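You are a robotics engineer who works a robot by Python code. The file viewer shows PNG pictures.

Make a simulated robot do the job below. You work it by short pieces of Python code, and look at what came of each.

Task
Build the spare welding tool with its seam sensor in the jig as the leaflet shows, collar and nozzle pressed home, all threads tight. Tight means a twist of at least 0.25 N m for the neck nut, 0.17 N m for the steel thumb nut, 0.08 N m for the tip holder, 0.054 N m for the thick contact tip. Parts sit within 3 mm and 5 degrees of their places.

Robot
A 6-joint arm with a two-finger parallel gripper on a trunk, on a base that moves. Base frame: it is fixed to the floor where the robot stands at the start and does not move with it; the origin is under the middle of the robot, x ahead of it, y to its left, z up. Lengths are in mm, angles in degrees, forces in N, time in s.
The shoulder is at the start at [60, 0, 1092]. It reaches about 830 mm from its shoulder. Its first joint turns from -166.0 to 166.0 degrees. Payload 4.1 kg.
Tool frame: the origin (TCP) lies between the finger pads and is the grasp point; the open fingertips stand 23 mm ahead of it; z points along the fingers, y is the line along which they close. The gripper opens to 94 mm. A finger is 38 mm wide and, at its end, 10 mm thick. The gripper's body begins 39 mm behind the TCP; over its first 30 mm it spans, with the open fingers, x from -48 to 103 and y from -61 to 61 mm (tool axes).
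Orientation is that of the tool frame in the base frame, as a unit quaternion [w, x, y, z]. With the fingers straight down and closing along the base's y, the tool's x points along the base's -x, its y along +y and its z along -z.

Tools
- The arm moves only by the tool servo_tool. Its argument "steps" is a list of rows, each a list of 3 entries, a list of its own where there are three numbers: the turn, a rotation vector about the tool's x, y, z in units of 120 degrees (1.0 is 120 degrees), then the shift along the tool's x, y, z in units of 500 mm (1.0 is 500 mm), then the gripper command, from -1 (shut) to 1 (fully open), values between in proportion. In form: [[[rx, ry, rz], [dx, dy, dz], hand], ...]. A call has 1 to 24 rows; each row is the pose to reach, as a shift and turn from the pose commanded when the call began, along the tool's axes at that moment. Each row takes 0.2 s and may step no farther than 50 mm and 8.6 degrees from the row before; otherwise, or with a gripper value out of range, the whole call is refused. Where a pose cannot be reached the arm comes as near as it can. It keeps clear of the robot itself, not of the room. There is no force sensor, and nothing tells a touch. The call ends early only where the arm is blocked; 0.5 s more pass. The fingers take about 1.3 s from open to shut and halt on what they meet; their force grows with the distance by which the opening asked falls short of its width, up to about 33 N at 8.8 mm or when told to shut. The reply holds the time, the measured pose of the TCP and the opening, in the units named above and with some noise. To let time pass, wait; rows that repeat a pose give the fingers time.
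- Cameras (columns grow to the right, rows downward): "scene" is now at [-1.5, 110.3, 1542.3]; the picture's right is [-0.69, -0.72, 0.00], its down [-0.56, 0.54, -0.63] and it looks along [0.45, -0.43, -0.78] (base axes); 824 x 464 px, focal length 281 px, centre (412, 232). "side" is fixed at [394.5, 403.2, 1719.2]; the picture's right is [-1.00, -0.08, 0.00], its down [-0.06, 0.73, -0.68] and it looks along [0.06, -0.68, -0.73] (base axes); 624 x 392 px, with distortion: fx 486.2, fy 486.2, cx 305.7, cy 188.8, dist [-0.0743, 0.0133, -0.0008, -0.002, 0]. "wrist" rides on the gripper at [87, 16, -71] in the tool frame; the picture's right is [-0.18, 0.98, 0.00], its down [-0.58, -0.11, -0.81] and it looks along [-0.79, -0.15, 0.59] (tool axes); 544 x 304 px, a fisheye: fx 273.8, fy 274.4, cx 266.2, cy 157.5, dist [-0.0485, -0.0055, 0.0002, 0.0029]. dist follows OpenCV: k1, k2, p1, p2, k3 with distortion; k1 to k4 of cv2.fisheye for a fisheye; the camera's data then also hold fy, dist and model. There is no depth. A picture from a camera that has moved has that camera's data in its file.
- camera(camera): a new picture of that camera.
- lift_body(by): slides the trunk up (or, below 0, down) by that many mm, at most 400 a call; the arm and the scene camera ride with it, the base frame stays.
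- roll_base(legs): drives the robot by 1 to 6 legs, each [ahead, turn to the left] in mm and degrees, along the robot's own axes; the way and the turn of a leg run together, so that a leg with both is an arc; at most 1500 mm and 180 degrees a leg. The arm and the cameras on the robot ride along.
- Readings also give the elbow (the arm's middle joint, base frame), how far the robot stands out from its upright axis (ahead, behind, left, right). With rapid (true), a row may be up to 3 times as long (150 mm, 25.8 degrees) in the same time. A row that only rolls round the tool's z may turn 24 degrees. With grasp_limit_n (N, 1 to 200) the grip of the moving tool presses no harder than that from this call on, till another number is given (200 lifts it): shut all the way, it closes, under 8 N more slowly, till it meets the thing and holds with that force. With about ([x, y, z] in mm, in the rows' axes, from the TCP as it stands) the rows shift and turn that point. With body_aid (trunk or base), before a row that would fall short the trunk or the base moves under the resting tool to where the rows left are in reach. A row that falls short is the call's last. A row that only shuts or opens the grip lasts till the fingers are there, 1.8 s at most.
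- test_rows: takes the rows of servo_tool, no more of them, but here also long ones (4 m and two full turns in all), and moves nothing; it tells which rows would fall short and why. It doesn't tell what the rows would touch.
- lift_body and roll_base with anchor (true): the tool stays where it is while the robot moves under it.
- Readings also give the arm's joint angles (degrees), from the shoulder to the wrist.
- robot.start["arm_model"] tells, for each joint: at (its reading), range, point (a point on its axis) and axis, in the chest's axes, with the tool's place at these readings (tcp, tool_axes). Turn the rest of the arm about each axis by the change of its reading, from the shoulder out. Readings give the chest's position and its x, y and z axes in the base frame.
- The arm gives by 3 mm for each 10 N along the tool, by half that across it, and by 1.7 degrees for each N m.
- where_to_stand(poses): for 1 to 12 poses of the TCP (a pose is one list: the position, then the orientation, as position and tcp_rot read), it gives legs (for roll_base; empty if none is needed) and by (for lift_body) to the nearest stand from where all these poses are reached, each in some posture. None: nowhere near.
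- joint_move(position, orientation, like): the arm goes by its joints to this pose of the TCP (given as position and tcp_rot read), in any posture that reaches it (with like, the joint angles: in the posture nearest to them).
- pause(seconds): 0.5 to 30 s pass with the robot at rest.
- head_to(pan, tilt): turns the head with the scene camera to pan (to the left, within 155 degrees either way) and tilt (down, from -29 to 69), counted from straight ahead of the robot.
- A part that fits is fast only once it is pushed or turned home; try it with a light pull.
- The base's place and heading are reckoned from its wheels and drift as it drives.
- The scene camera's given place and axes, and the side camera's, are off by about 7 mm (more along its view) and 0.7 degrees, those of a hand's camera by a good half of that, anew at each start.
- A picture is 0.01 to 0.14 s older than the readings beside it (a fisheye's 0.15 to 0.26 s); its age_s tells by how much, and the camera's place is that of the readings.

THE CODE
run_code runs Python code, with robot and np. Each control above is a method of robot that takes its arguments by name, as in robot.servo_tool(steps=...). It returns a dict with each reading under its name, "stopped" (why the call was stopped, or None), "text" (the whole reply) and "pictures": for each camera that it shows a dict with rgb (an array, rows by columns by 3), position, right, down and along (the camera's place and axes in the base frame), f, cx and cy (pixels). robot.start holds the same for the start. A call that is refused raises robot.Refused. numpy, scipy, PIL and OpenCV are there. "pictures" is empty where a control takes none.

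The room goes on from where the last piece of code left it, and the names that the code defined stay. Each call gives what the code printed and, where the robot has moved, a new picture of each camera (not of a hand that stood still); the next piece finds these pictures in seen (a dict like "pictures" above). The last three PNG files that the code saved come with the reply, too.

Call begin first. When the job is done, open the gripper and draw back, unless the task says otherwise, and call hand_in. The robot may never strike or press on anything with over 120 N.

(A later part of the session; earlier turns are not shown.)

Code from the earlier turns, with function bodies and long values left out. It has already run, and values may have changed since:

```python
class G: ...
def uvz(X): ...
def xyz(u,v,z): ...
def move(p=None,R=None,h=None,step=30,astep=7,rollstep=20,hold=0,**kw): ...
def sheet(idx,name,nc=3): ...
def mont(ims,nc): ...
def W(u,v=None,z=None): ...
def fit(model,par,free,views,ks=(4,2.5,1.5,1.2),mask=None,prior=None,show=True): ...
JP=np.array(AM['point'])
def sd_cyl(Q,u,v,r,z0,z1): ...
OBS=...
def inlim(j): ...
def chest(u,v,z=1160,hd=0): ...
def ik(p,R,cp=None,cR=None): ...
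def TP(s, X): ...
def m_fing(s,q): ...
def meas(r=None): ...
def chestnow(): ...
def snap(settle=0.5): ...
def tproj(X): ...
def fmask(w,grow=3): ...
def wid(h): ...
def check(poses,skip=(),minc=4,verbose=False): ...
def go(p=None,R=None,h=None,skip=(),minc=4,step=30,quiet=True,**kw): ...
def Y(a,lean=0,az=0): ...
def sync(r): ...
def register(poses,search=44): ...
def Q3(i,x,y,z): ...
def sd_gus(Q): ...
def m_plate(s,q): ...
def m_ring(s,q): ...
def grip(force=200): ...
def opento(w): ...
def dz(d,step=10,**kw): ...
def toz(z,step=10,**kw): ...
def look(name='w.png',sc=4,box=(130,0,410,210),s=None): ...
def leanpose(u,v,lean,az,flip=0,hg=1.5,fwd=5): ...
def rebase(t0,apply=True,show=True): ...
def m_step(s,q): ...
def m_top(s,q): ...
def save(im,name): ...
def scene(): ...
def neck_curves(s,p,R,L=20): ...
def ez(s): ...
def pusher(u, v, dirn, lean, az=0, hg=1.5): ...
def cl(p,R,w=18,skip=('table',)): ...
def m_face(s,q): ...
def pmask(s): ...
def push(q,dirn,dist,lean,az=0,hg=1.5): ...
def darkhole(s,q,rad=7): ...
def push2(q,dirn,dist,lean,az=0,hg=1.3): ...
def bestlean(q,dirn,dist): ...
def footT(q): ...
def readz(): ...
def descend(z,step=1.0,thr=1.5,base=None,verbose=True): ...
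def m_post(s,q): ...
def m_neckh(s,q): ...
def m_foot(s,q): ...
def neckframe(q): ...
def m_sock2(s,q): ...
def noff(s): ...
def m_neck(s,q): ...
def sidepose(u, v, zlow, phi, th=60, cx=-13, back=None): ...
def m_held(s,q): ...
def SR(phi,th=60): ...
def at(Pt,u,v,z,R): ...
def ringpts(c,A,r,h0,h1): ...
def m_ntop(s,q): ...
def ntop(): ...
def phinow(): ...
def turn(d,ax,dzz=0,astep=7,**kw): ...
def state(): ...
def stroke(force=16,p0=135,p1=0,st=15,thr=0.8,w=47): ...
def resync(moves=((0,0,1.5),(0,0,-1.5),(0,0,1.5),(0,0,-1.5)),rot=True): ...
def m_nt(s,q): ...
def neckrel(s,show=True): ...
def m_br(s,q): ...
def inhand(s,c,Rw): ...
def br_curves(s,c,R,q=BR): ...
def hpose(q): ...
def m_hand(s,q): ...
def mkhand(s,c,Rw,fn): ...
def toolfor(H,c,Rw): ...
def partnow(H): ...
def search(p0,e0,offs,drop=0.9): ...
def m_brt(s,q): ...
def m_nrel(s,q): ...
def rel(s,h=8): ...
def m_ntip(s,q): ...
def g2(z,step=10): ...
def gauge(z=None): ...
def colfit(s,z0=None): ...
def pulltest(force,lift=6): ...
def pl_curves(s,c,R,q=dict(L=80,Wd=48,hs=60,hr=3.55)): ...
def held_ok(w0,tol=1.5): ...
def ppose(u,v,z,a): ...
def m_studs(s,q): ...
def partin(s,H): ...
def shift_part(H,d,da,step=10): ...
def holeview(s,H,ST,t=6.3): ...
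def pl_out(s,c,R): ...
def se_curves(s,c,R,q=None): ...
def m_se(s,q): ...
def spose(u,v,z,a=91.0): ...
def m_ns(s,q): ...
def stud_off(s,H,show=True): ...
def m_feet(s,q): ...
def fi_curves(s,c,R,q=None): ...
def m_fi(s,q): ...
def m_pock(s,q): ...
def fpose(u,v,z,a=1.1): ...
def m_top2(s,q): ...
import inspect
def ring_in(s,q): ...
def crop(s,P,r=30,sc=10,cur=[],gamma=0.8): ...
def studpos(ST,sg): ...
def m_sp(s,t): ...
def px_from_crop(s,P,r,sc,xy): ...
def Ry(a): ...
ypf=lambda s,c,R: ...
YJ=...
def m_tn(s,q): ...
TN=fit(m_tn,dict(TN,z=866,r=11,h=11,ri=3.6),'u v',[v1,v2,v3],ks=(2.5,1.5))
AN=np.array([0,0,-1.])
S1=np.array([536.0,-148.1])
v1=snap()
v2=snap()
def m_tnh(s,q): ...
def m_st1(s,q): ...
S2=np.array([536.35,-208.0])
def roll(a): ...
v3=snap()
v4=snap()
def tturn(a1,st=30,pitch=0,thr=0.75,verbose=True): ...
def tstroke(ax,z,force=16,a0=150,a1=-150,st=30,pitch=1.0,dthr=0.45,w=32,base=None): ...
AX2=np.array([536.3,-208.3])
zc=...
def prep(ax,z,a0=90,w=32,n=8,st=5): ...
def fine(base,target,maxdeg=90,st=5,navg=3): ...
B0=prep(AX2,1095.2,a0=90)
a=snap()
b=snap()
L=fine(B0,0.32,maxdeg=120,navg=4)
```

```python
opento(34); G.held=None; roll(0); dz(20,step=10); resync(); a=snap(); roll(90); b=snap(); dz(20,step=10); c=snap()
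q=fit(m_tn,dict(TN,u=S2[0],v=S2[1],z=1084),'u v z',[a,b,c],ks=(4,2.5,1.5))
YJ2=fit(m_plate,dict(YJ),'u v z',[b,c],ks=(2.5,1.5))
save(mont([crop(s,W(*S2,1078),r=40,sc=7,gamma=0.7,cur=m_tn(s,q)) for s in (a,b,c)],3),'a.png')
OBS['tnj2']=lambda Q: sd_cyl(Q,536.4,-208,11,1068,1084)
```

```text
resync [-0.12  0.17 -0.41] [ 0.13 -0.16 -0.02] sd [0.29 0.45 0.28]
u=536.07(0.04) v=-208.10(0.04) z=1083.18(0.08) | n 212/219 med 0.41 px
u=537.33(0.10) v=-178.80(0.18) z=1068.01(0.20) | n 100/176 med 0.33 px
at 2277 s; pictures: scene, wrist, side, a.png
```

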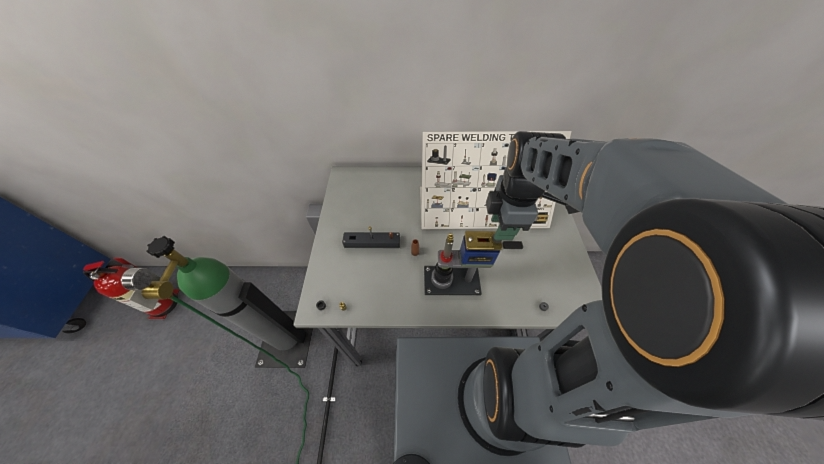

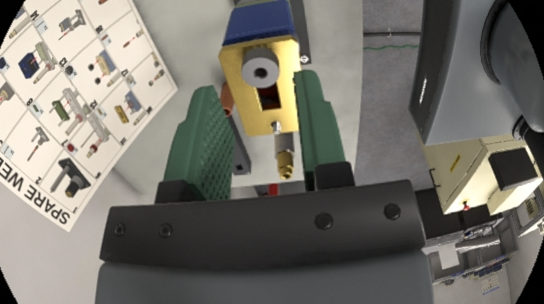

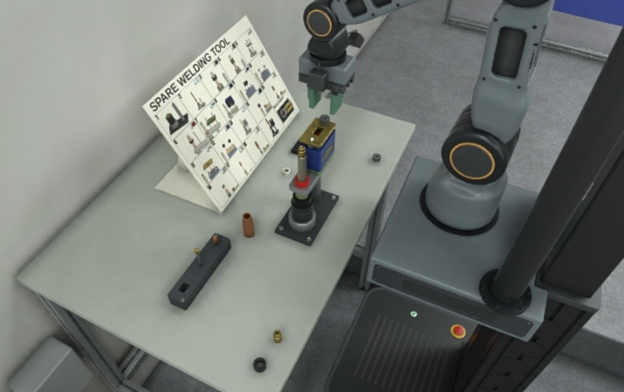

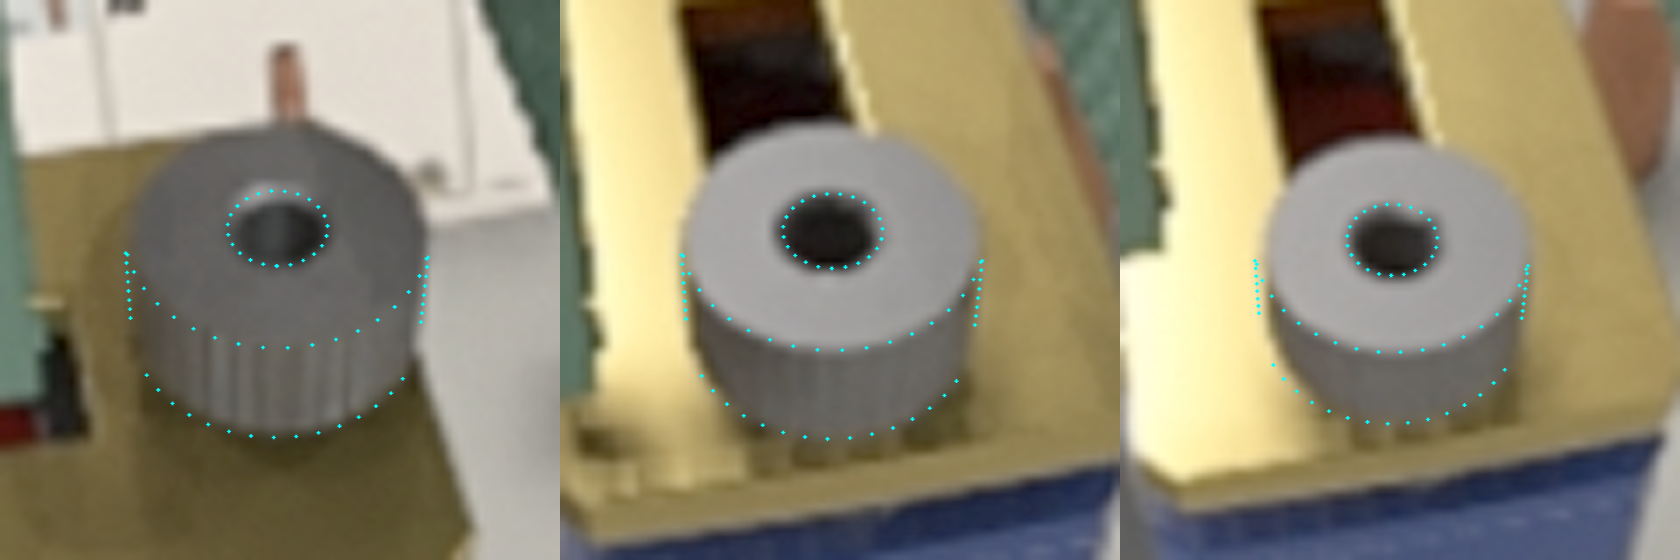

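```python
go(xyz(537,-208,1155),Y(90))
go(xyz(460,-385,1155),Y(90))
go(xyz(460,-385,930),Y(90)); resync(); v1=snap()
go(xyz(460,-385,905),Y(90)); v2=snap()
TN2=fit(m_tn,dict(TN,u=460,v=-379,z=865.5),'u v',[v1,v2],ks=(8,6,4,2.5,1.5))
save(mont([crop(s,W(TN2['u'],TN2['v'],858),r=34,sc=8,cur=m_tn(s,TN2)) for s in (v1,v2)],2),'a.png')
```

```text
Traceback (most recent call last):
  File "code230", line 1, in <module>
    go(xyz(537,-208,1155),Y(90))
    ~~^^^^^^^^^^^^^^^^^^^^^^^^^^
  File "code40", line 37, in go
    c=check(interp(G.p,G.R,p,R,hh,12,6,10),skip)
  File "code40", line 27, in check
    j=ik(p,R,cp,cR)
  File "code37", line 7, in ik
    if ce>1: return None
       ^^^^
ValueError: The truth value of an array with more than one element is ambiguous. Use a.any() or a.all()
at 2277 s; pictures: none, as the robot has not moved
```

```python
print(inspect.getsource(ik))
import linecache
src=''.join(linecache.getlines(ik.__code__.co_filename)); print(src[:2500])
# globals used by helper functions
used=set()
import types
def names(co):
    s=set(co.co_names)
    for c in co.co_consts:
        if isinstance(c,types.CodeType): s|=names(c)
    return s
for n,f in list(globals().items()):
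    if isinstance(f,types.FunctionType) and f.__code__.co_filename.startswith('code'): used|=names(f.__code__)
for f in OBS.values(): used|=names(f.__code__)
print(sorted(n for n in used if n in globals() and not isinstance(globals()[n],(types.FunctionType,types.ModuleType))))
```

```text
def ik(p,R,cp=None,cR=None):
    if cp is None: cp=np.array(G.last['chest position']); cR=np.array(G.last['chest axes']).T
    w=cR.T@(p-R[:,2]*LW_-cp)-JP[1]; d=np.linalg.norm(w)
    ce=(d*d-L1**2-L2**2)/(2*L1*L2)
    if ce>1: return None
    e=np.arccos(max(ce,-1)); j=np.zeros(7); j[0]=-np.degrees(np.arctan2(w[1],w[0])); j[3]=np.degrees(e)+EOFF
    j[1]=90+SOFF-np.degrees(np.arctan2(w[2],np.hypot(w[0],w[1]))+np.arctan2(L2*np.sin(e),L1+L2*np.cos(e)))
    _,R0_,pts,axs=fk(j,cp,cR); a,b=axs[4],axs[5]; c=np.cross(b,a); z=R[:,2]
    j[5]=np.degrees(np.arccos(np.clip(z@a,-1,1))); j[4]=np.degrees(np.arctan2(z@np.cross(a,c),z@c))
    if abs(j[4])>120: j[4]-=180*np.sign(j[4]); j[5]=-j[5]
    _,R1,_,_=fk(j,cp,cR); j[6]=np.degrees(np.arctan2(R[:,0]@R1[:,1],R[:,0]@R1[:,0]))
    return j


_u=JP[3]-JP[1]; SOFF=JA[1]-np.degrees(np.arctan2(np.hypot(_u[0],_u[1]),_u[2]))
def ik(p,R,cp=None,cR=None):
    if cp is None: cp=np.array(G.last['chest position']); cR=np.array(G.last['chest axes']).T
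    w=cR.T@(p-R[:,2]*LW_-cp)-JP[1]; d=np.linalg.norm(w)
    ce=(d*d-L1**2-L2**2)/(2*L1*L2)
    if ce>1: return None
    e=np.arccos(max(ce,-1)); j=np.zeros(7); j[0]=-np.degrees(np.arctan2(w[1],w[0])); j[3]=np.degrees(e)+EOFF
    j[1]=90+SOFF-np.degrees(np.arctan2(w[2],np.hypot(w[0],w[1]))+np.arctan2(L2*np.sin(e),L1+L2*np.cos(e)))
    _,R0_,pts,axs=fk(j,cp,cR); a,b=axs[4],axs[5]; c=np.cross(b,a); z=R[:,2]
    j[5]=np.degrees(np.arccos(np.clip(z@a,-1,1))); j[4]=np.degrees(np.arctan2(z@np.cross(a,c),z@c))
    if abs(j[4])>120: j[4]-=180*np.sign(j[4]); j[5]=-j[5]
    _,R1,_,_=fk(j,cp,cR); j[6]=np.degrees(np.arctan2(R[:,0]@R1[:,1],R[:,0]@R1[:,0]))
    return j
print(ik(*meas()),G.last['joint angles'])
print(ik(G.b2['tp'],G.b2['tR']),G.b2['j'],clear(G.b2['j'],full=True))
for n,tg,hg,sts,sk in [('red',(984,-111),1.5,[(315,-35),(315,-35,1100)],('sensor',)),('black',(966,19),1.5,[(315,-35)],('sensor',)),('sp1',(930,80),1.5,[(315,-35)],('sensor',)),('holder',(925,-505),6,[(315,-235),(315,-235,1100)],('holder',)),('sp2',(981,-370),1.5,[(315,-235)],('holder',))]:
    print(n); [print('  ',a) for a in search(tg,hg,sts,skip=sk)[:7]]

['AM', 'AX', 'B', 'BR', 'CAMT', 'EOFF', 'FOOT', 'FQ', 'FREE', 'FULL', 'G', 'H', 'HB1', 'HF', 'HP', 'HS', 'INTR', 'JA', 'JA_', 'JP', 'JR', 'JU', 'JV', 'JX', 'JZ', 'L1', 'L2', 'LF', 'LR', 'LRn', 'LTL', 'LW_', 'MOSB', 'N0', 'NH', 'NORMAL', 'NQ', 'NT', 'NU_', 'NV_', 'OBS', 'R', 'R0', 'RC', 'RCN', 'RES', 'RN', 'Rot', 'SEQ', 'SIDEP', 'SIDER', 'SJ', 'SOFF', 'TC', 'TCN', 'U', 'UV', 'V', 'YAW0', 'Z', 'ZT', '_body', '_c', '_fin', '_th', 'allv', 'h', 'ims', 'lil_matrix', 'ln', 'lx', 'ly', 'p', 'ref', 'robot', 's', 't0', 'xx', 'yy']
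at 2277 s; pictures: none, as the robot has not moved
```

```python
import re
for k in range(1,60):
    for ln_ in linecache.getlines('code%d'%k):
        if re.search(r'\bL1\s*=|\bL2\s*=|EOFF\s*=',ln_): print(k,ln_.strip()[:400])
L1=np.linalg.norm(JP[3]-JP[1]); L2=np.linalg.norm(JP[5]-JP[3]); print(L1,L2)
print(ik(*meas()).round(1),G.last['joint angles'])
```

```text
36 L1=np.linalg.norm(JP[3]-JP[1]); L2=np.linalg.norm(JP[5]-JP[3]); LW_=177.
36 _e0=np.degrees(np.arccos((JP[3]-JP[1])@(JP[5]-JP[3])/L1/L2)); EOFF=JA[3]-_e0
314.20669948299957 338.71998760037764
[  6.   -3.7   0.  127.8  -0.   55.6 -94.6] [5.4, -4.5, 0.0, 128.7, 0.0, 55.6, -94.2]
at 2277 s; pictures: none, as the robot has not moved
```

```python
go(xyz(537,-208,1155),Y(90))
go(xyz(460,-385,1155),Y(90))
go(xyz(460,-385,930),Y(90)); resync(); v1=snap()
go(xyz(460,-385,905),Y(90)); v2=snap()
TN2=fit(m_tn,dict(TN,u=460,v=-379,z=865.5),'u v',[v1,v2],ks=(8,6,4,2.5,1.5))
save(mont([crop(s,W(TN2['u'],TN2['v'],858),r=34,sc=8,cur=m_tn(s,TN2)) for s in (v1,v2)],2),'a.png')
```

```text
resync [ 0.73 -0.27  1.57] [ 0.   -0.2  -0.14] sd [1.   0.48 0.37]
u=458.65(0.05) v=-377.71(0.06) | n 140/146 med 0.45 px
at 2288 s; pictures: scene, wrist, side, a.png
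```

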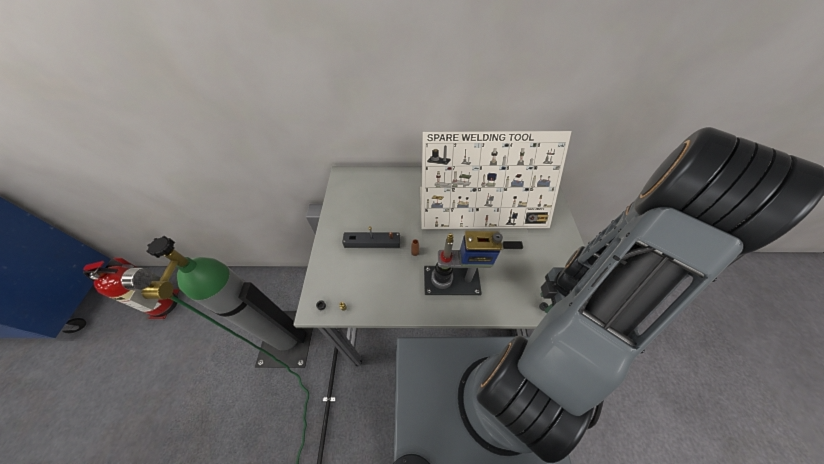

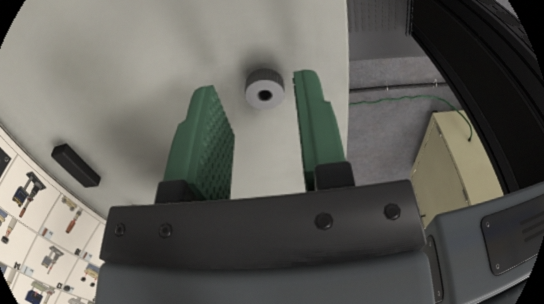

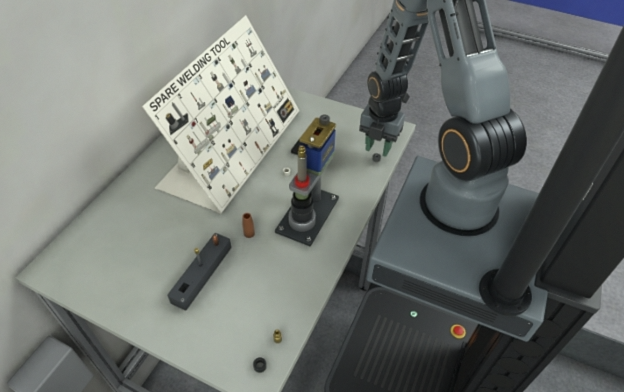

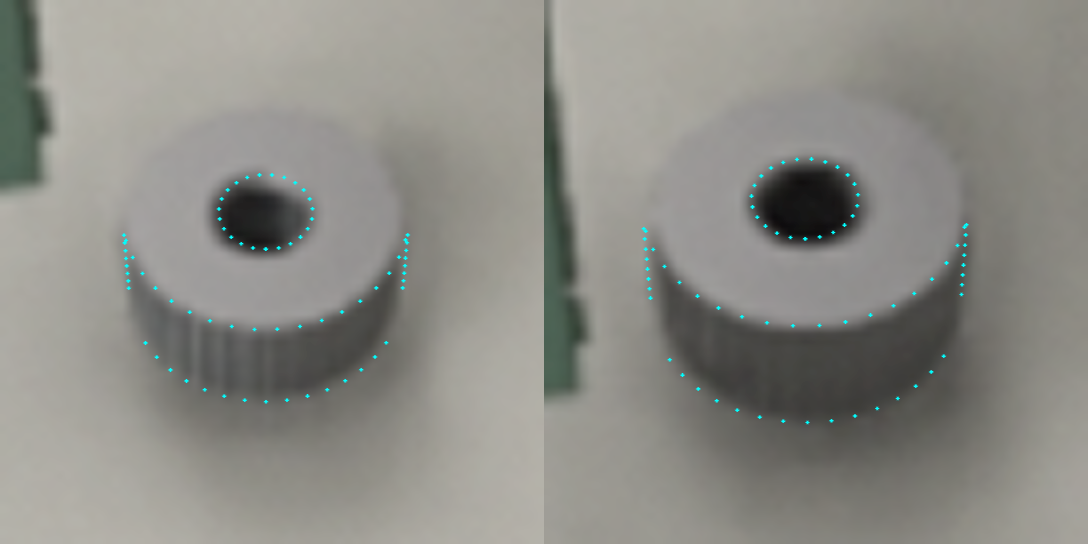

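```python
go(xyz(TN2['u'],TN2['v'],895),Y(120),skip=('tn2',))
go(xyz(TN2['u'],TN2['v'],878),Y(120),skip=('tn2',),step=8)
w=grip(10); opento(34); roll(45)
c=snap(); qc=fit(m_tn,TN2,'u v',[c],ks=(2.5,1.5)); print(ring_in(c,qc)[0])
w0=grip(200); d=snap(); qd=fit(m_tn,qc,'u v',[d],ks=(2.5,1.5)); tN=ring_in(d,qd)[0]; print(tN)
OBS.pop('tn2',None)
dz(5,step=3); G.held=ringpts(tN,AN,11,0,-16); held_ok(w0)
go(xyz(470,-370,1160),Y(90),step=25); held_ok(w0)
go(at(tN,*S1,1140,Y(90)),Y(90),step=20)
go(at(tN,*S1,1075+16+28,Y(90)),Y(90),step=10); resync(); held_ok(w0); v1=snap()
go(at(tN,*S1,1075+16+16,Y(90)),Y(90),step=10); v2=snap()
HN=fit(m_tnh,dict(x=tN[0],y=tN[1],z=tN[2]),'x y',[v1,v2],ks=(2.5,1.5))
q=dict(u=S1[0],v=S1[1],z=1074.7)
save(mont([crop(s,W(*S1,1085),r=48,sc=7,cur=m_tnh(s,HN)+m_st1(s,q)) for s in (v1,v2)],2),'a.png')
```

```text
grip width 20.9 err [-1.07  0.61 -0.05]
u=458.00(0.10) v=-377.53(0.07) | n 57/73 med 0.44 px
[-0.13 -0.33 12.28]
grip width 20.8 err [-1.29  0.63  0.35]
u=457.00(0.10) v=-376.96(0.08) | n 33/73 med 0.46 px
[ 0.17  0.78 12.25]
resync [-0.18 -0.19 -1.31] [ 0.04 -0.04  0.25] sd [0.61 0.42 0.59]
x=0.12(0.04) y=0.63(0.06) | n 88/114 med 0.30 px
at 2310 s; pictures: scene, wrist, side, a.png
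```

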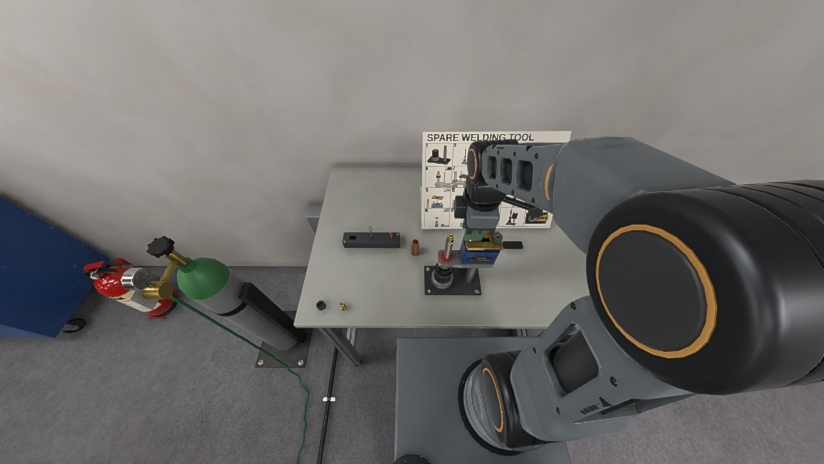

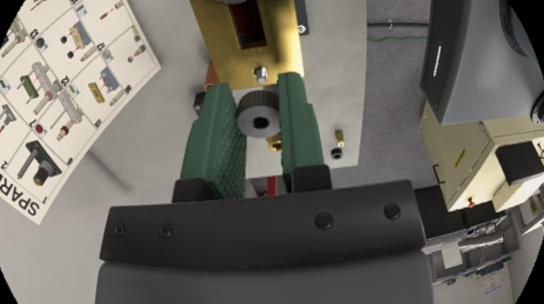

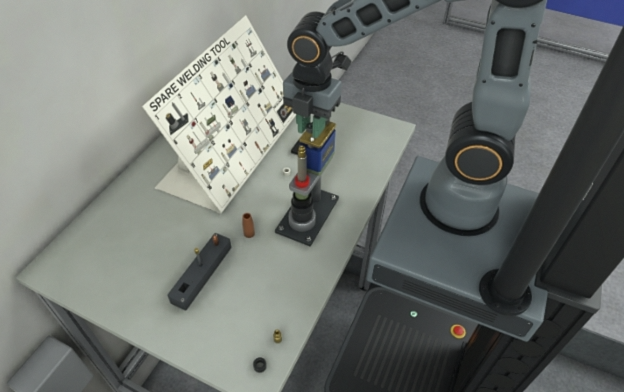

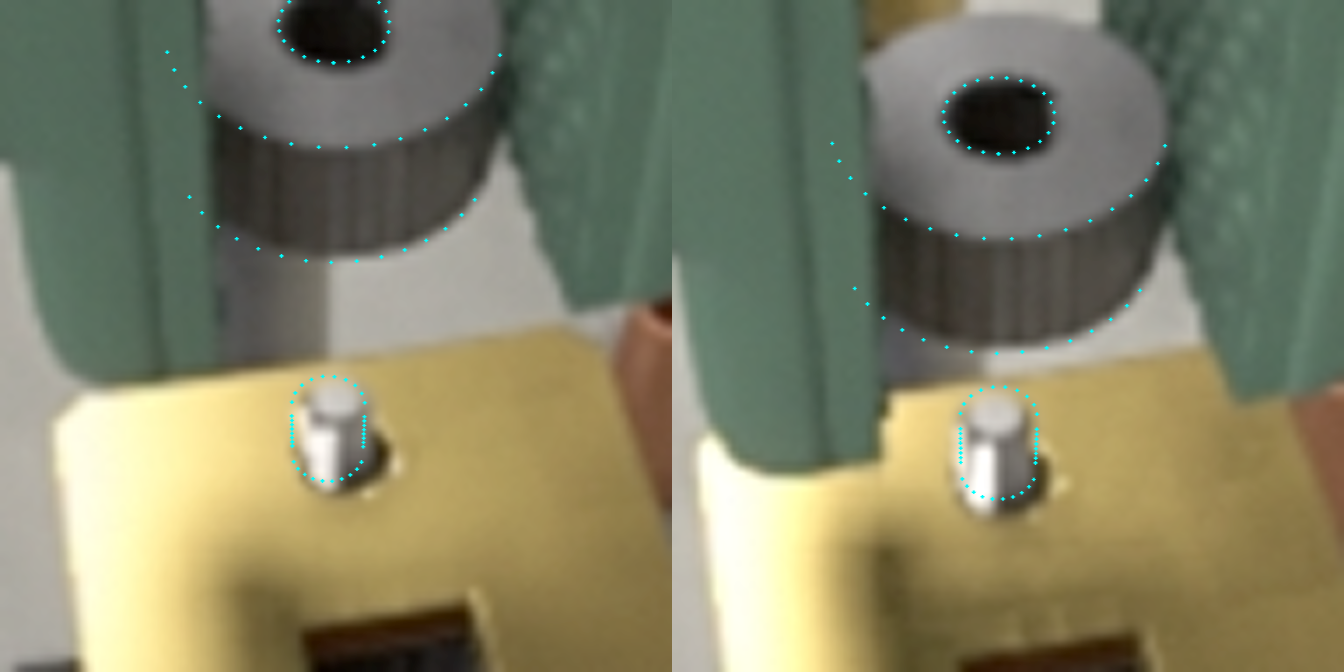

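```python
S1=np.array([536.1,-148.4]); tN=np.array([0.15,0.55,12.2])
print([cl(xyz(*S1,1095),Y(a_),29,skip=('table','yel','stud1','stack','filt'))[0] for a_ in range(0,181,15)])
roll(150)
move(at(tN,*S1,1075+16+6,Y(150)),Y(150),quiet=True,step=6); resync(); 
move(at(tN,*S1,1075+16+3,Y(150)),Y(150),quiet=True,step=6); v3=snap()
print(uvz(TP(v3,tN)))
r=descend(1084+tN[2],step=1.0,thr=1.5); v4=snap(); print(uvz(TP(v4,tN)),state())
q=dict(u=S1[0],v=S1[1],z=1074.7)
save(mont([crop(s,W(*S1,1080),r=40,sc=8,cur=m_tnh(s,HN)+m_st1(s,q)) for s in (v3,v4)],2),'a.png')
```

```text
Traceback (most recent call last):
  File "code235", line 2, in <module>
    print([cl(xyz(*S1,1095),Y(a_),29,skip=('table','yel','stud1','stack','filt'))[0] for a_ in range(0,181,15)])
           ~~~~~~~~~~~~~~~~~~~~~~~~~~~~~~~~~~~~~~~~~~~~~~~~~~~~~~~~~~~~~~~~~~~~~~^^^
TypeError: 'NoneType' object is not subscriptable
at 2310 s; pictures: none, as the robot has not moved
```

```python
CL=[cl(xyz(*S1,1095),Y(a_),29,skip=('table','yel','stud1','stack','filt'))[0] for a_ in range(-150,151,15)]
print([c_[0] for c_ in CL], min(CL))
assert min(CL)[0]>3
roll(150)
move(at(tN,*S1,1075+16+6,Y(150)),Y(150),quiet=True,step=6); resync(); 
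move(at(tN,*S1,1075+16+3,Y(150)),Y(150),quiet=True,step=6); v3=snap()
print(uvz(TP(v3,tN)))
r=descend(1084+tN[2],step=1.0,thr=1.5); v4=snap(); print(uvz(TP(v4,tN)),state())
q=dict(u=S1[0],v=S1[1],z=1074.7)
save(mont([crop(s,W(*S1,1080),r=40,sc=8,cur=m_tnh(s,HN)+m_st1(s,q)) for s in (v3,v4)],2),'a.png')
```

```text
[7.5, 8.3, 13.6, 18.2, 23.1, 18.2, 13.6, 8.3, 7.5, 10.6, 11.7, 10.5, 7.5, 8.3, 13.5, 18.2, 23.1, 18.2, 13.6, 8.3, 7.5] (7.5, 'neck', 'hand')
resync [-0.06  0.55  0.08] [-0.01  0.07 -0.17] sd [0.25 0.53 0.19]
[ 535.78 -148.32 1093.54]
contact [(1102.2, -0.2), (1101.2, -1.1), (1100.2, -0.1), (1099.2, 0.9), (1098.2, 1.9)] lat [ 0.07 -0.07] -> z 1099.4
[ 536.12 -148.48 1086.81] (array([ 0.07, -0.07,  1.22]), array([-0.18,  0.19, -0.24]))
at 2327 s; pictures: scene, wrist, side, a.png
```

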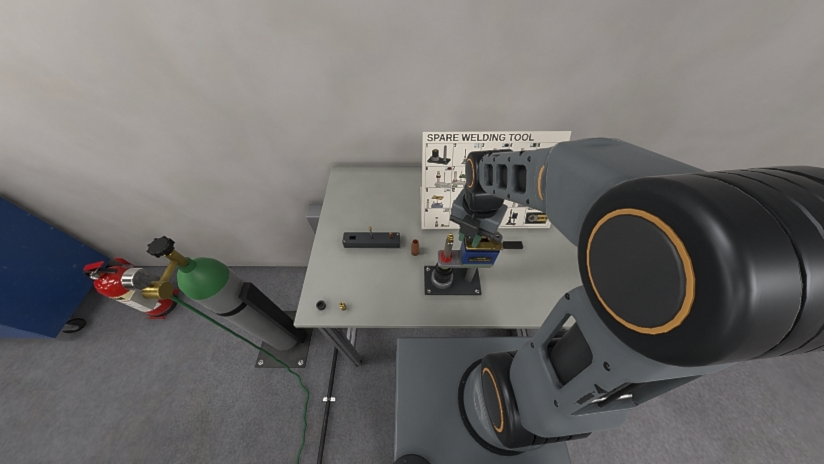

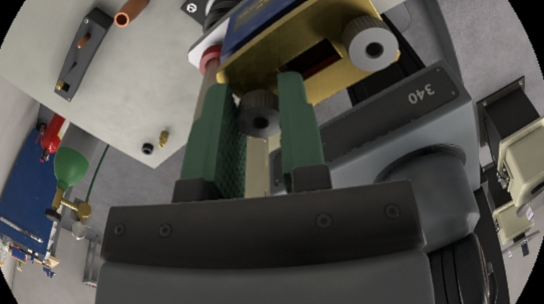

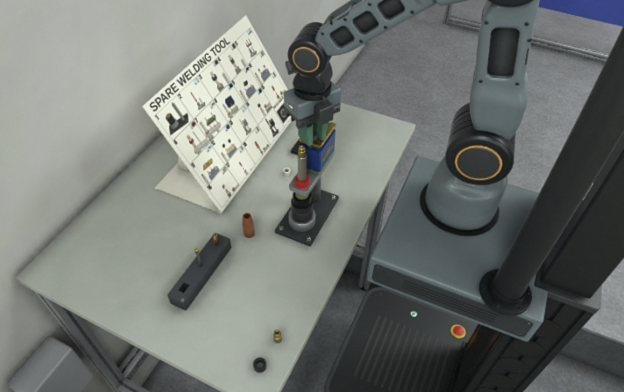

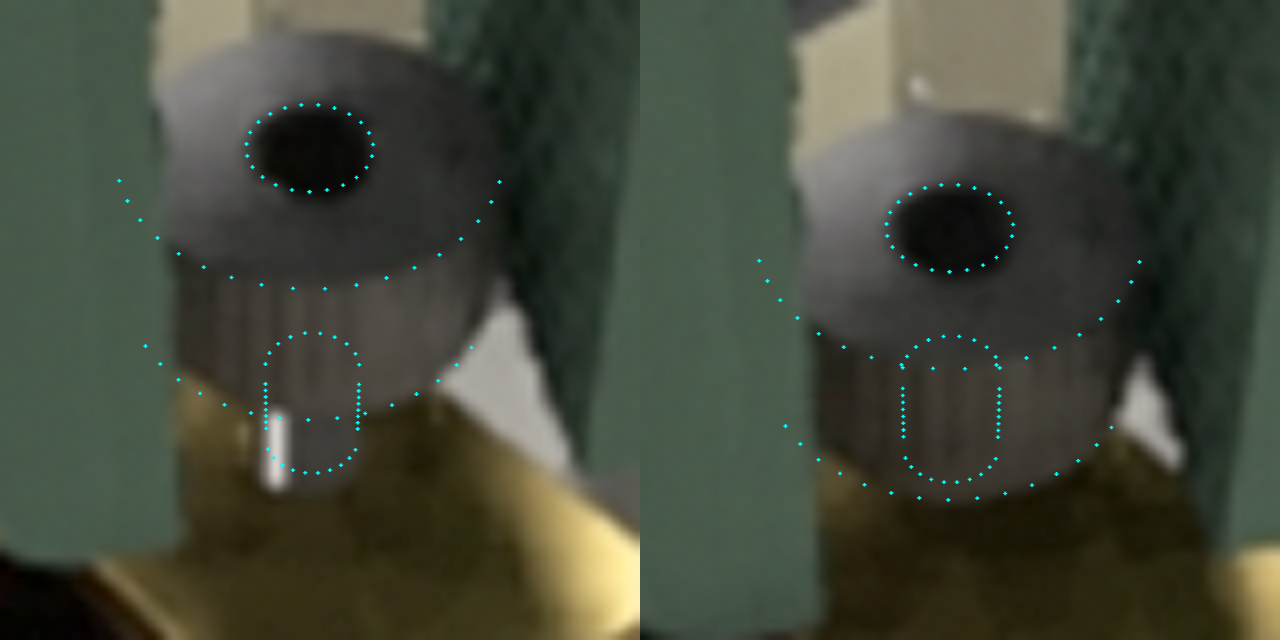

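```python
dz(-1.2,tol=12)
LG=tturn(-150,pitch=1.0,st=50)
def pullcheck(n=5,step=1.2):
    out=[]
    for i in range(n):
        dz(step,tol=12); e,a=state(); out.append((round(G.p[2],1),round(G.p[2]+e[2],1),round(e[2],1)))
    print(out); return out
o=pullcheck()
toz(o[1][1]-0.2,tol=12); print(state())
```

```text
phi [150.0, 100.0, 50.0, 0.0, -50.0, -100.0, -150.0]
z   [1099.6, 1099.1, 1098.9, 1099.0, 1098.7, 1098.4, 1098.9]
ez  [2.6, 2.3, 2.2, 2.5, 2.3, 2.1, 2.7]
tw  [-0.32, 0.16, -0.01, 0.07, -0.27, 0.09, -0.13]
eu  [0.0, -0.5, -0.2, 0.5, -1.0, -0.1, 0.2]
ev  [0.6, 0.1, 0.3, -0.5, -0.3, -0.1, -0.7]
w   [20.8, 20.8, 20.8, 20.8, 20.8, 20.8, 20.8]
[(1097.4, 1098.9, 1.5), (1098.6, 1098.9, 0.3), (1099.8, 1098.7, -1.1), (1101.0, 1098.8, -2.2), (1102.2, 1098.8, -3.4)]
(array([ 0.77, -0.5 , -0.18]), array([-0.13,  0.08, -0.04]))
at 2346 s; pictures: scene, wrist, side
```

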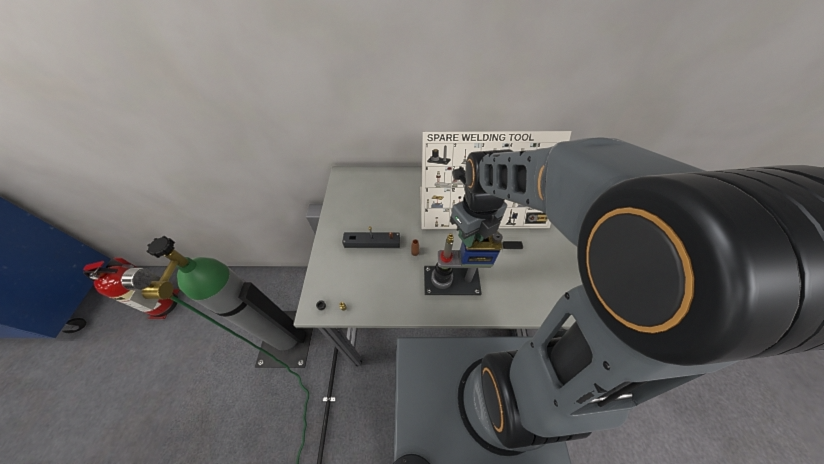

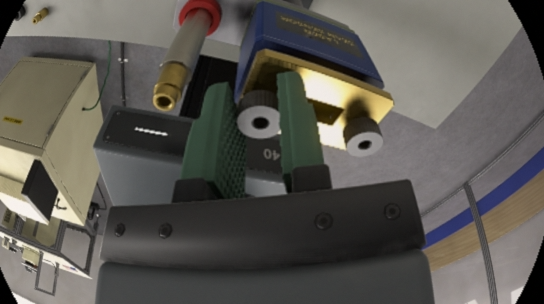

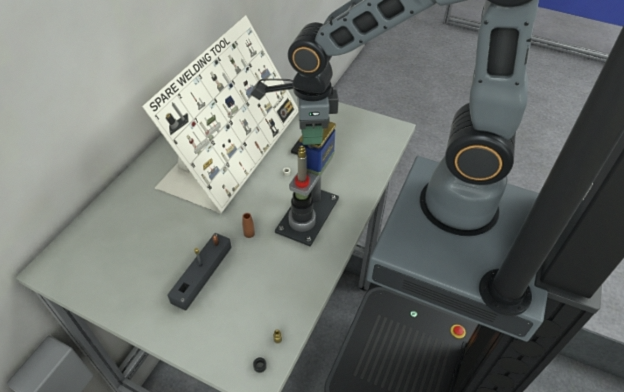

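```python
AX1=np.array([536.2,-148.4]); zc=1098.2
for k in range(5):
    LG=tstroke(AX1,zc,st=37.5,dthr=0.45,w=29)
    zc=max(1095,zc-0.8)
    if phinow()>-149 or np.ptp(LG[:,6])>0.25: break
print(k)
```

```text
resync [-0.38 -0.25 -0.25] [-0.18 -0.02  0.12]
phi [150.0, 113.0, 75.0, 38.0, 0.0, -37.0, -75.0, -112.0, -150.0]
z   [1098.0, 1098.7, 1098.4, 1097.7, 1096.9, 1097.1, 1097.2, 1097.3, 1097.3]
ez  [-0.2, 0.6, 0.4, -0.2, -0.9, -0.5, -0.4, -0.1, -0.1]
tw  [-0.05, -0.02, -0.21, -0.2, -0.17, -0.21, -0.26, -0.23, -0.08]
eu  [0.0, -0.2, 0.5, 1.7, 1.8, 1.2, 1.0, 0.8, 0.6]
ev  [0.6, 0.4, 0.7, 0.3, -0.1, -0.4, 0.1, -0.4, -0.5]
w   [21.2, 21.2, 21.2, 21.2, 21.2, 21.2, 21.2, 21.2, 21.2]
resync [0.43 0.38 0.26] [ 0.02  0.31 -0.13]
phi [150.0, 112.0, 75.0, 37.0, -0.0, -38.0, -75.0, -113.0, -150.0]
z   [1097.1, 1097.4, 1096.9, 1096.8, 1096.8, 1096.9, 1096.7, 1096.8, 1096.8]
ez  [-0.3, 0.2, -0.3, -0.3, -0.2, 0.0, -0.1, 0.1, 0.2]
tw  [-0.0, -0.03, 0.1, 0.12, -0.14, 0.07, 0.02, 0.14, -0.14]
eu  [-0.6, -0.3, -0.1, 0.2, 0.5, -0.2, 0.6, 0.9, -0.5]
ev  [-1.1, -0.8, -0.5, 1.3, -0.1, -0.7, -0.7, -0.8, -0.9]
w   [21.2, 21.2, 21.2, 21.2, 21.2, 21.2, 21.2, 21.2, 21.2]
resync [-0.06 -0.15  0.11] [ 0.11 -0.15 -0.04]
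phi [150.0, 112.0, 75.0, 37.0, -0.0, -38.0, -75.0, -113.0, -150.0]
z   [1096.5, 1095.7, 1096.0, 1095.5, 1095.8, 1095.4, 1095.6, 1095.7, 1095.5]
ez  [-0.1, -0.8, -0.4, -0.8, -0.4, -0.7, -0.4, -0.2, -0.3]
tw  [0.01, 0.19, -0.0, 0.09, 0.04, 0.04, 0.16, -0.03, -0.05]
eu  [-0.7, -0.1, 0.0, -0.4, 0.4, -1.1, 0.5, 0.2, -0.5]
ev  [-0.8, 0.6, 0.9, 0.8, 0.9, 0.6, -0.4, -0.2, -0.3]
w   [21.1, 21.1, 21.1, 21.1, 21.1, 21.1, 21.1, 21.1, 21.1]
resync [-0.84 -0.67 -0.72] [-0.01  0.03  0.12]
phi [150.0, 113.0, 75.0, 38.0, 0.0, -37.0, -75.0, -112.0, -150.0]
z   [1097.4, 1097.0, 1096.5, 1096.8, 1096.4, 1096.1, 1095.6, 1095.7, 1095.8]
ez  [1.6, 1.3, 0.9, 1.3, 1.1, 0.8, 0.4, 0.6, 0.8]
tw  [0.05, -0.05, -0.04, -0.1, -0.2, -0.08, -0.18, -0.24, -0.19]
eu  [0.5, 0.1, 0.5, 0.9, 0.9, 0.1, 0.5, -0.2, 0.4]
ev  [0.1, 1.4, 0.3, 0.8, 1.2, 0.4, 1.0, 0.6, 0.4]
w   [21.1, 21.1, 21.1, 21.1, 21.1, 21.1, 21.1, 20.9, 20.9]
resync [0.45 0.69 0.59] [ 0.14 -0.06 -0.18]
phi [150.0, 112.0, 75.0, 37.0, -0.0, -38.0, -75.0, -113.0, -150.0]
z   [1095.1, 1094.6, 1094.6, 1094.0, 1094.3, 1093.8, 1094.5, 1094.5, 1094.8]
ez  [0.1, -0.3, -0.2, -0.7, -0.3, -0.6, 0.1, 0.2, 0.6]
tw  [0.05, 0.38, 0.02, 0.17, 0.23, 0.23, 0.42, 0.21, 0.01]
eu  [0.3, 0.8, 0.7, 0.6, 1.0, 0.8, 1.0, 1.2, 0.5]
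ev  [0.1, 0.5, -0.4, -0.4, -0.4, 0.0, -0.2, -0.2, 0.9]
w   [20.8, 20.7, 20.9, 20.9, 21.2, 21.0, 20.9, 21.4, 21.1]
4
at 2480 s; pictures: scene, wrist, side
```

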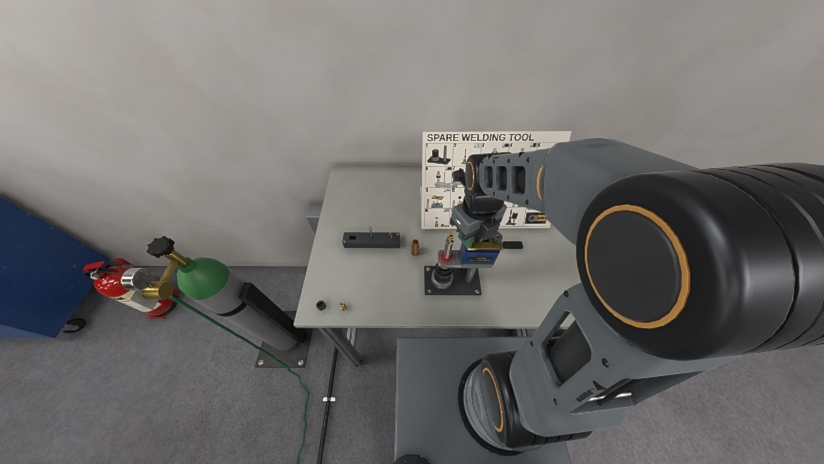

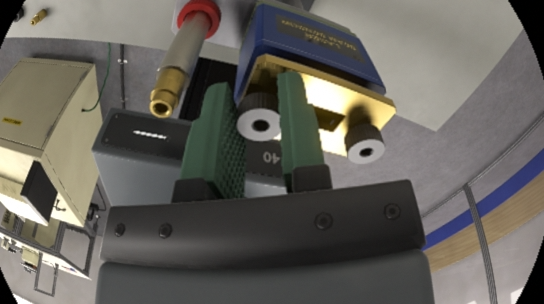

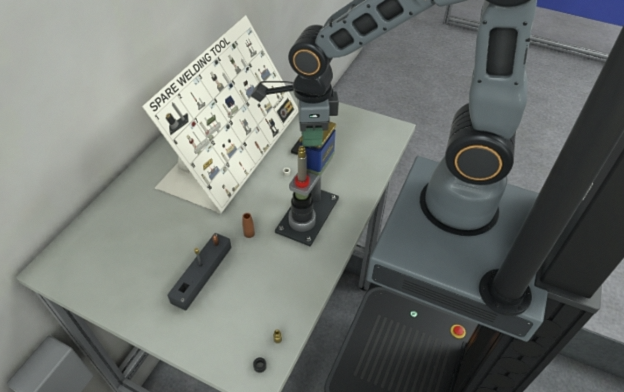

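```python
B0=prep(AX1,1095.0,a0=90,w=29,n=10)
move(h=-1,quiet=True,grasp_limit_n=200); G.last=robot.pause(seconds=0.7); print(G.last['width'],state(),phinow())
LG=fine(B0,0.5,maxdeg=135,st=3,navg=4)
ph=LG[:,0]%30
print([(int(p_),round(LG[(ph==p_)&(LG[:,0]>30),1].mean(),2),round(LG[(ph==p_)&(LG[:,0]>30),2].mean(),1)) for p_ in np.unique(ph.round())] if False else '')
ph=np.round(LG[:,0])%30
for p_ in np.unique(ph): m_=(ph==p_)&(LG[:,0]>40); print(p_,LG[m_,1].mean().round(2),LG[m_,2].mean().round(2))
```

```text
baseline 0.21 sd 0.08 [0.17 0.24 0.15 0.3  0.1  0.21 0.38 0.13 0.27 0.19]
20.8 (array([-0.01,  1.45, -0.45]), array([-0.19, -0.04,  0.19])) 90.00000000000006
deg [3.0, 6.0, 9.0, 12.0, 15.0, 18.0, 21.0, 24.0, 27.0, 30.0, 33.0, 36.0, 39.0, 42.0, 45.0, 48.0, 51.0, 54.0, 57.0, 60.0, 63.0, 66.0, 69.0, 72.0, 75.0, 78.0, 81.0, 84.0, 87.0, 90.0, 93.0, 96.0, 99.0, 102.0, 105.0, 108.0, 111.0, 114.0, 117.0, 120.0, 123.0, 126.0, 129.0, 132.0, 135.0]
Nm  [-0.04, -0.09, 0.13, 0.12, 0.14, 0.21, 0.12, 0.12, 0.18, 0.07, 0.15, 0.1, 0.18, 0.1, 0.03, 0.15, 0.08, 0.34, 0.26, 0.11, 0.17, 0.1, 0.1, 0.05, 0.08, 0.08, 0.34, 0.4, 0.24, 0.37, 0.31, 0.25, 0.18, -0.03, -0.03, 0.03, 0.29, 0.29, 0.38, 0.36, 0.32, 0.21, 0.11, 0.01, 0.14]
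w   [20.7, 20.4, 20.2, 20.2, 20.2, 20.2, 20.2, 20.2, 20.2, 20.2, 20.2, 20.3, 20.3, 20.3, 20.3, 20.3, 20.3, 20.3, 20.5, 21.0, 21.0, 21.0, 20.4, 20.3, 20.3, 20.4, 20.1, 20.5, 20.9, 20.9, 20.9, 20.9, 20.7, 20.6, 20.9, 20.2, 20.3, 20.4, 20.7, 20.7, 20.7, 20.7, 20.9, 20.8, 20.4]
eu  [-0.2, -0.1, 0.3, 0.8, 1.1, 0.6, 0.3, 0.2, -0.0, 0.5, 0.7, 0.2, 0.9, 0.4, 1.0, 0.6, 0.8, 1.2, 0.3, 0.7, 0.9, 0.5, 0.9, 0.4, 1.0, 1.1, 0.2, 0.2, 0.8, 0.1, 0.4, 0.7, 0.2, 0.1, 0.1, 0.4, 0.3, -0.6, -0.8, -0.9, -0.9, -0.8, -1.5, -1.2, -0.3]
ev  [1.8, 1.4, 1.4, 1.5, 1.3, 1.1, 1.0, 0.3, 0.7, 0.7, 0.6, 1.0, 0.1, -0.0, 0.7, 0.2, -0.1, 0.8, 0.7, 0.9, 0.7, -0.0, 0.2, 0.2, 0.5, 0.7, 0.8, 0.5, 0.6, 0.7, 1.0, 0.7, 0.8, 0.7, 0.7, 0.3, 1.3, 0.8, 0.8, 1.5, 0.0, 0.5, 0.7, 1.1, 0.8]
ez  [-0.6, -0.2, -0.7, -0.6, -0.3, -0.7, -0.8, 0.1, -0.4, -0.8, 0.1, -0.1, 0.1, -0.5, -0.3, -0.3, 0.0, -0.6, 0.0, -0.4, -0.2, -0.3, 0.7, 0.0, 0.2, 0.2, 0.8, 0.4, 1.5, 1.4, 1.5, 1.3, 1.3, 1.1, 1.2, 1.2, 1.4, 0.2, 0.4, 0.4, 0.7, 0.9, 0.2, 0.6, 0.3]

0.0 0.28 20.87
3.0 0.27 20.87
6.0 0.18 20.87
9.0 0.13 20.67
12.0 0.03 20.5
15.0 0.06 20.48
18.0 0.09 20.3
21.0 0.24 20.23
24.0 0.34 20.4
27.0 0.29 20.7
at 2549 s; pictures: scene, wrist, side
```

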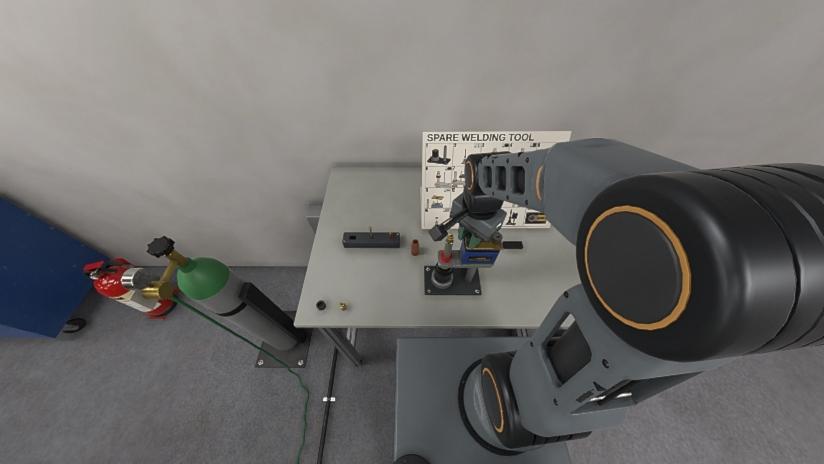

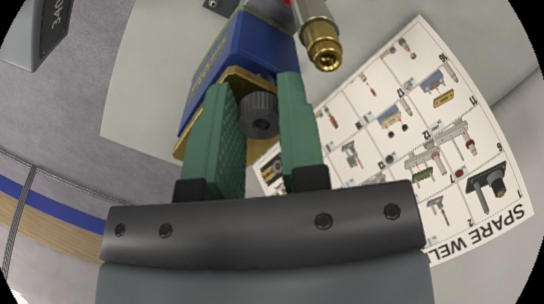

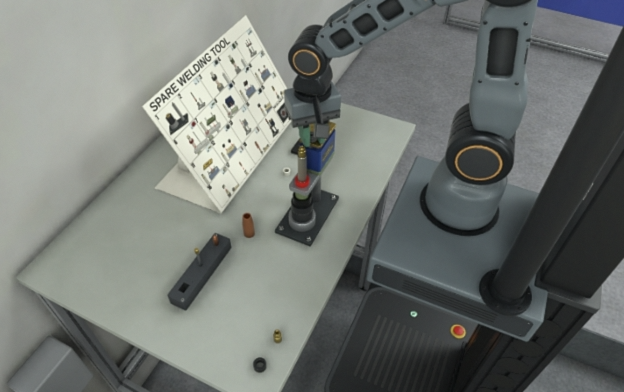

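```python
opento(29); G.held=None; dz(22,step=8); roll(0); opento(40); resync(); a=snap(); roll(90); b=snap(); dz(20,step=10); c=snap()
q=fit(m_tn,dict(TN,u=S1[0],v=S1[1],z=1083.3),'u v z',[a,b,c],ks=(4,2.5,1.5))
save(mont([crop(s,W(*S1,1078),r=40,sc=7,gamma=0.7,cur=m_tn(s,q)) for s in (a,b,c)],3),'b.png')
OBS['tnj1']=lambda Q: sd_cyl(Q,536.1,-148.3,11,1068,1083.5)
sheet([12,13,14,15,16,17],'a.png')
```

```text
resync [-0.06  1.36  0.29] [-0.23 -0.01  0.22] sd [0.51 0.58 0.35]
u=536.10(0.05) v=-147.42(0.06) z=1083.17(0.10) | n 197/219 med 0.48 px
at 2560 s; pictures: scene, wrist, side, b.png, a.png
```

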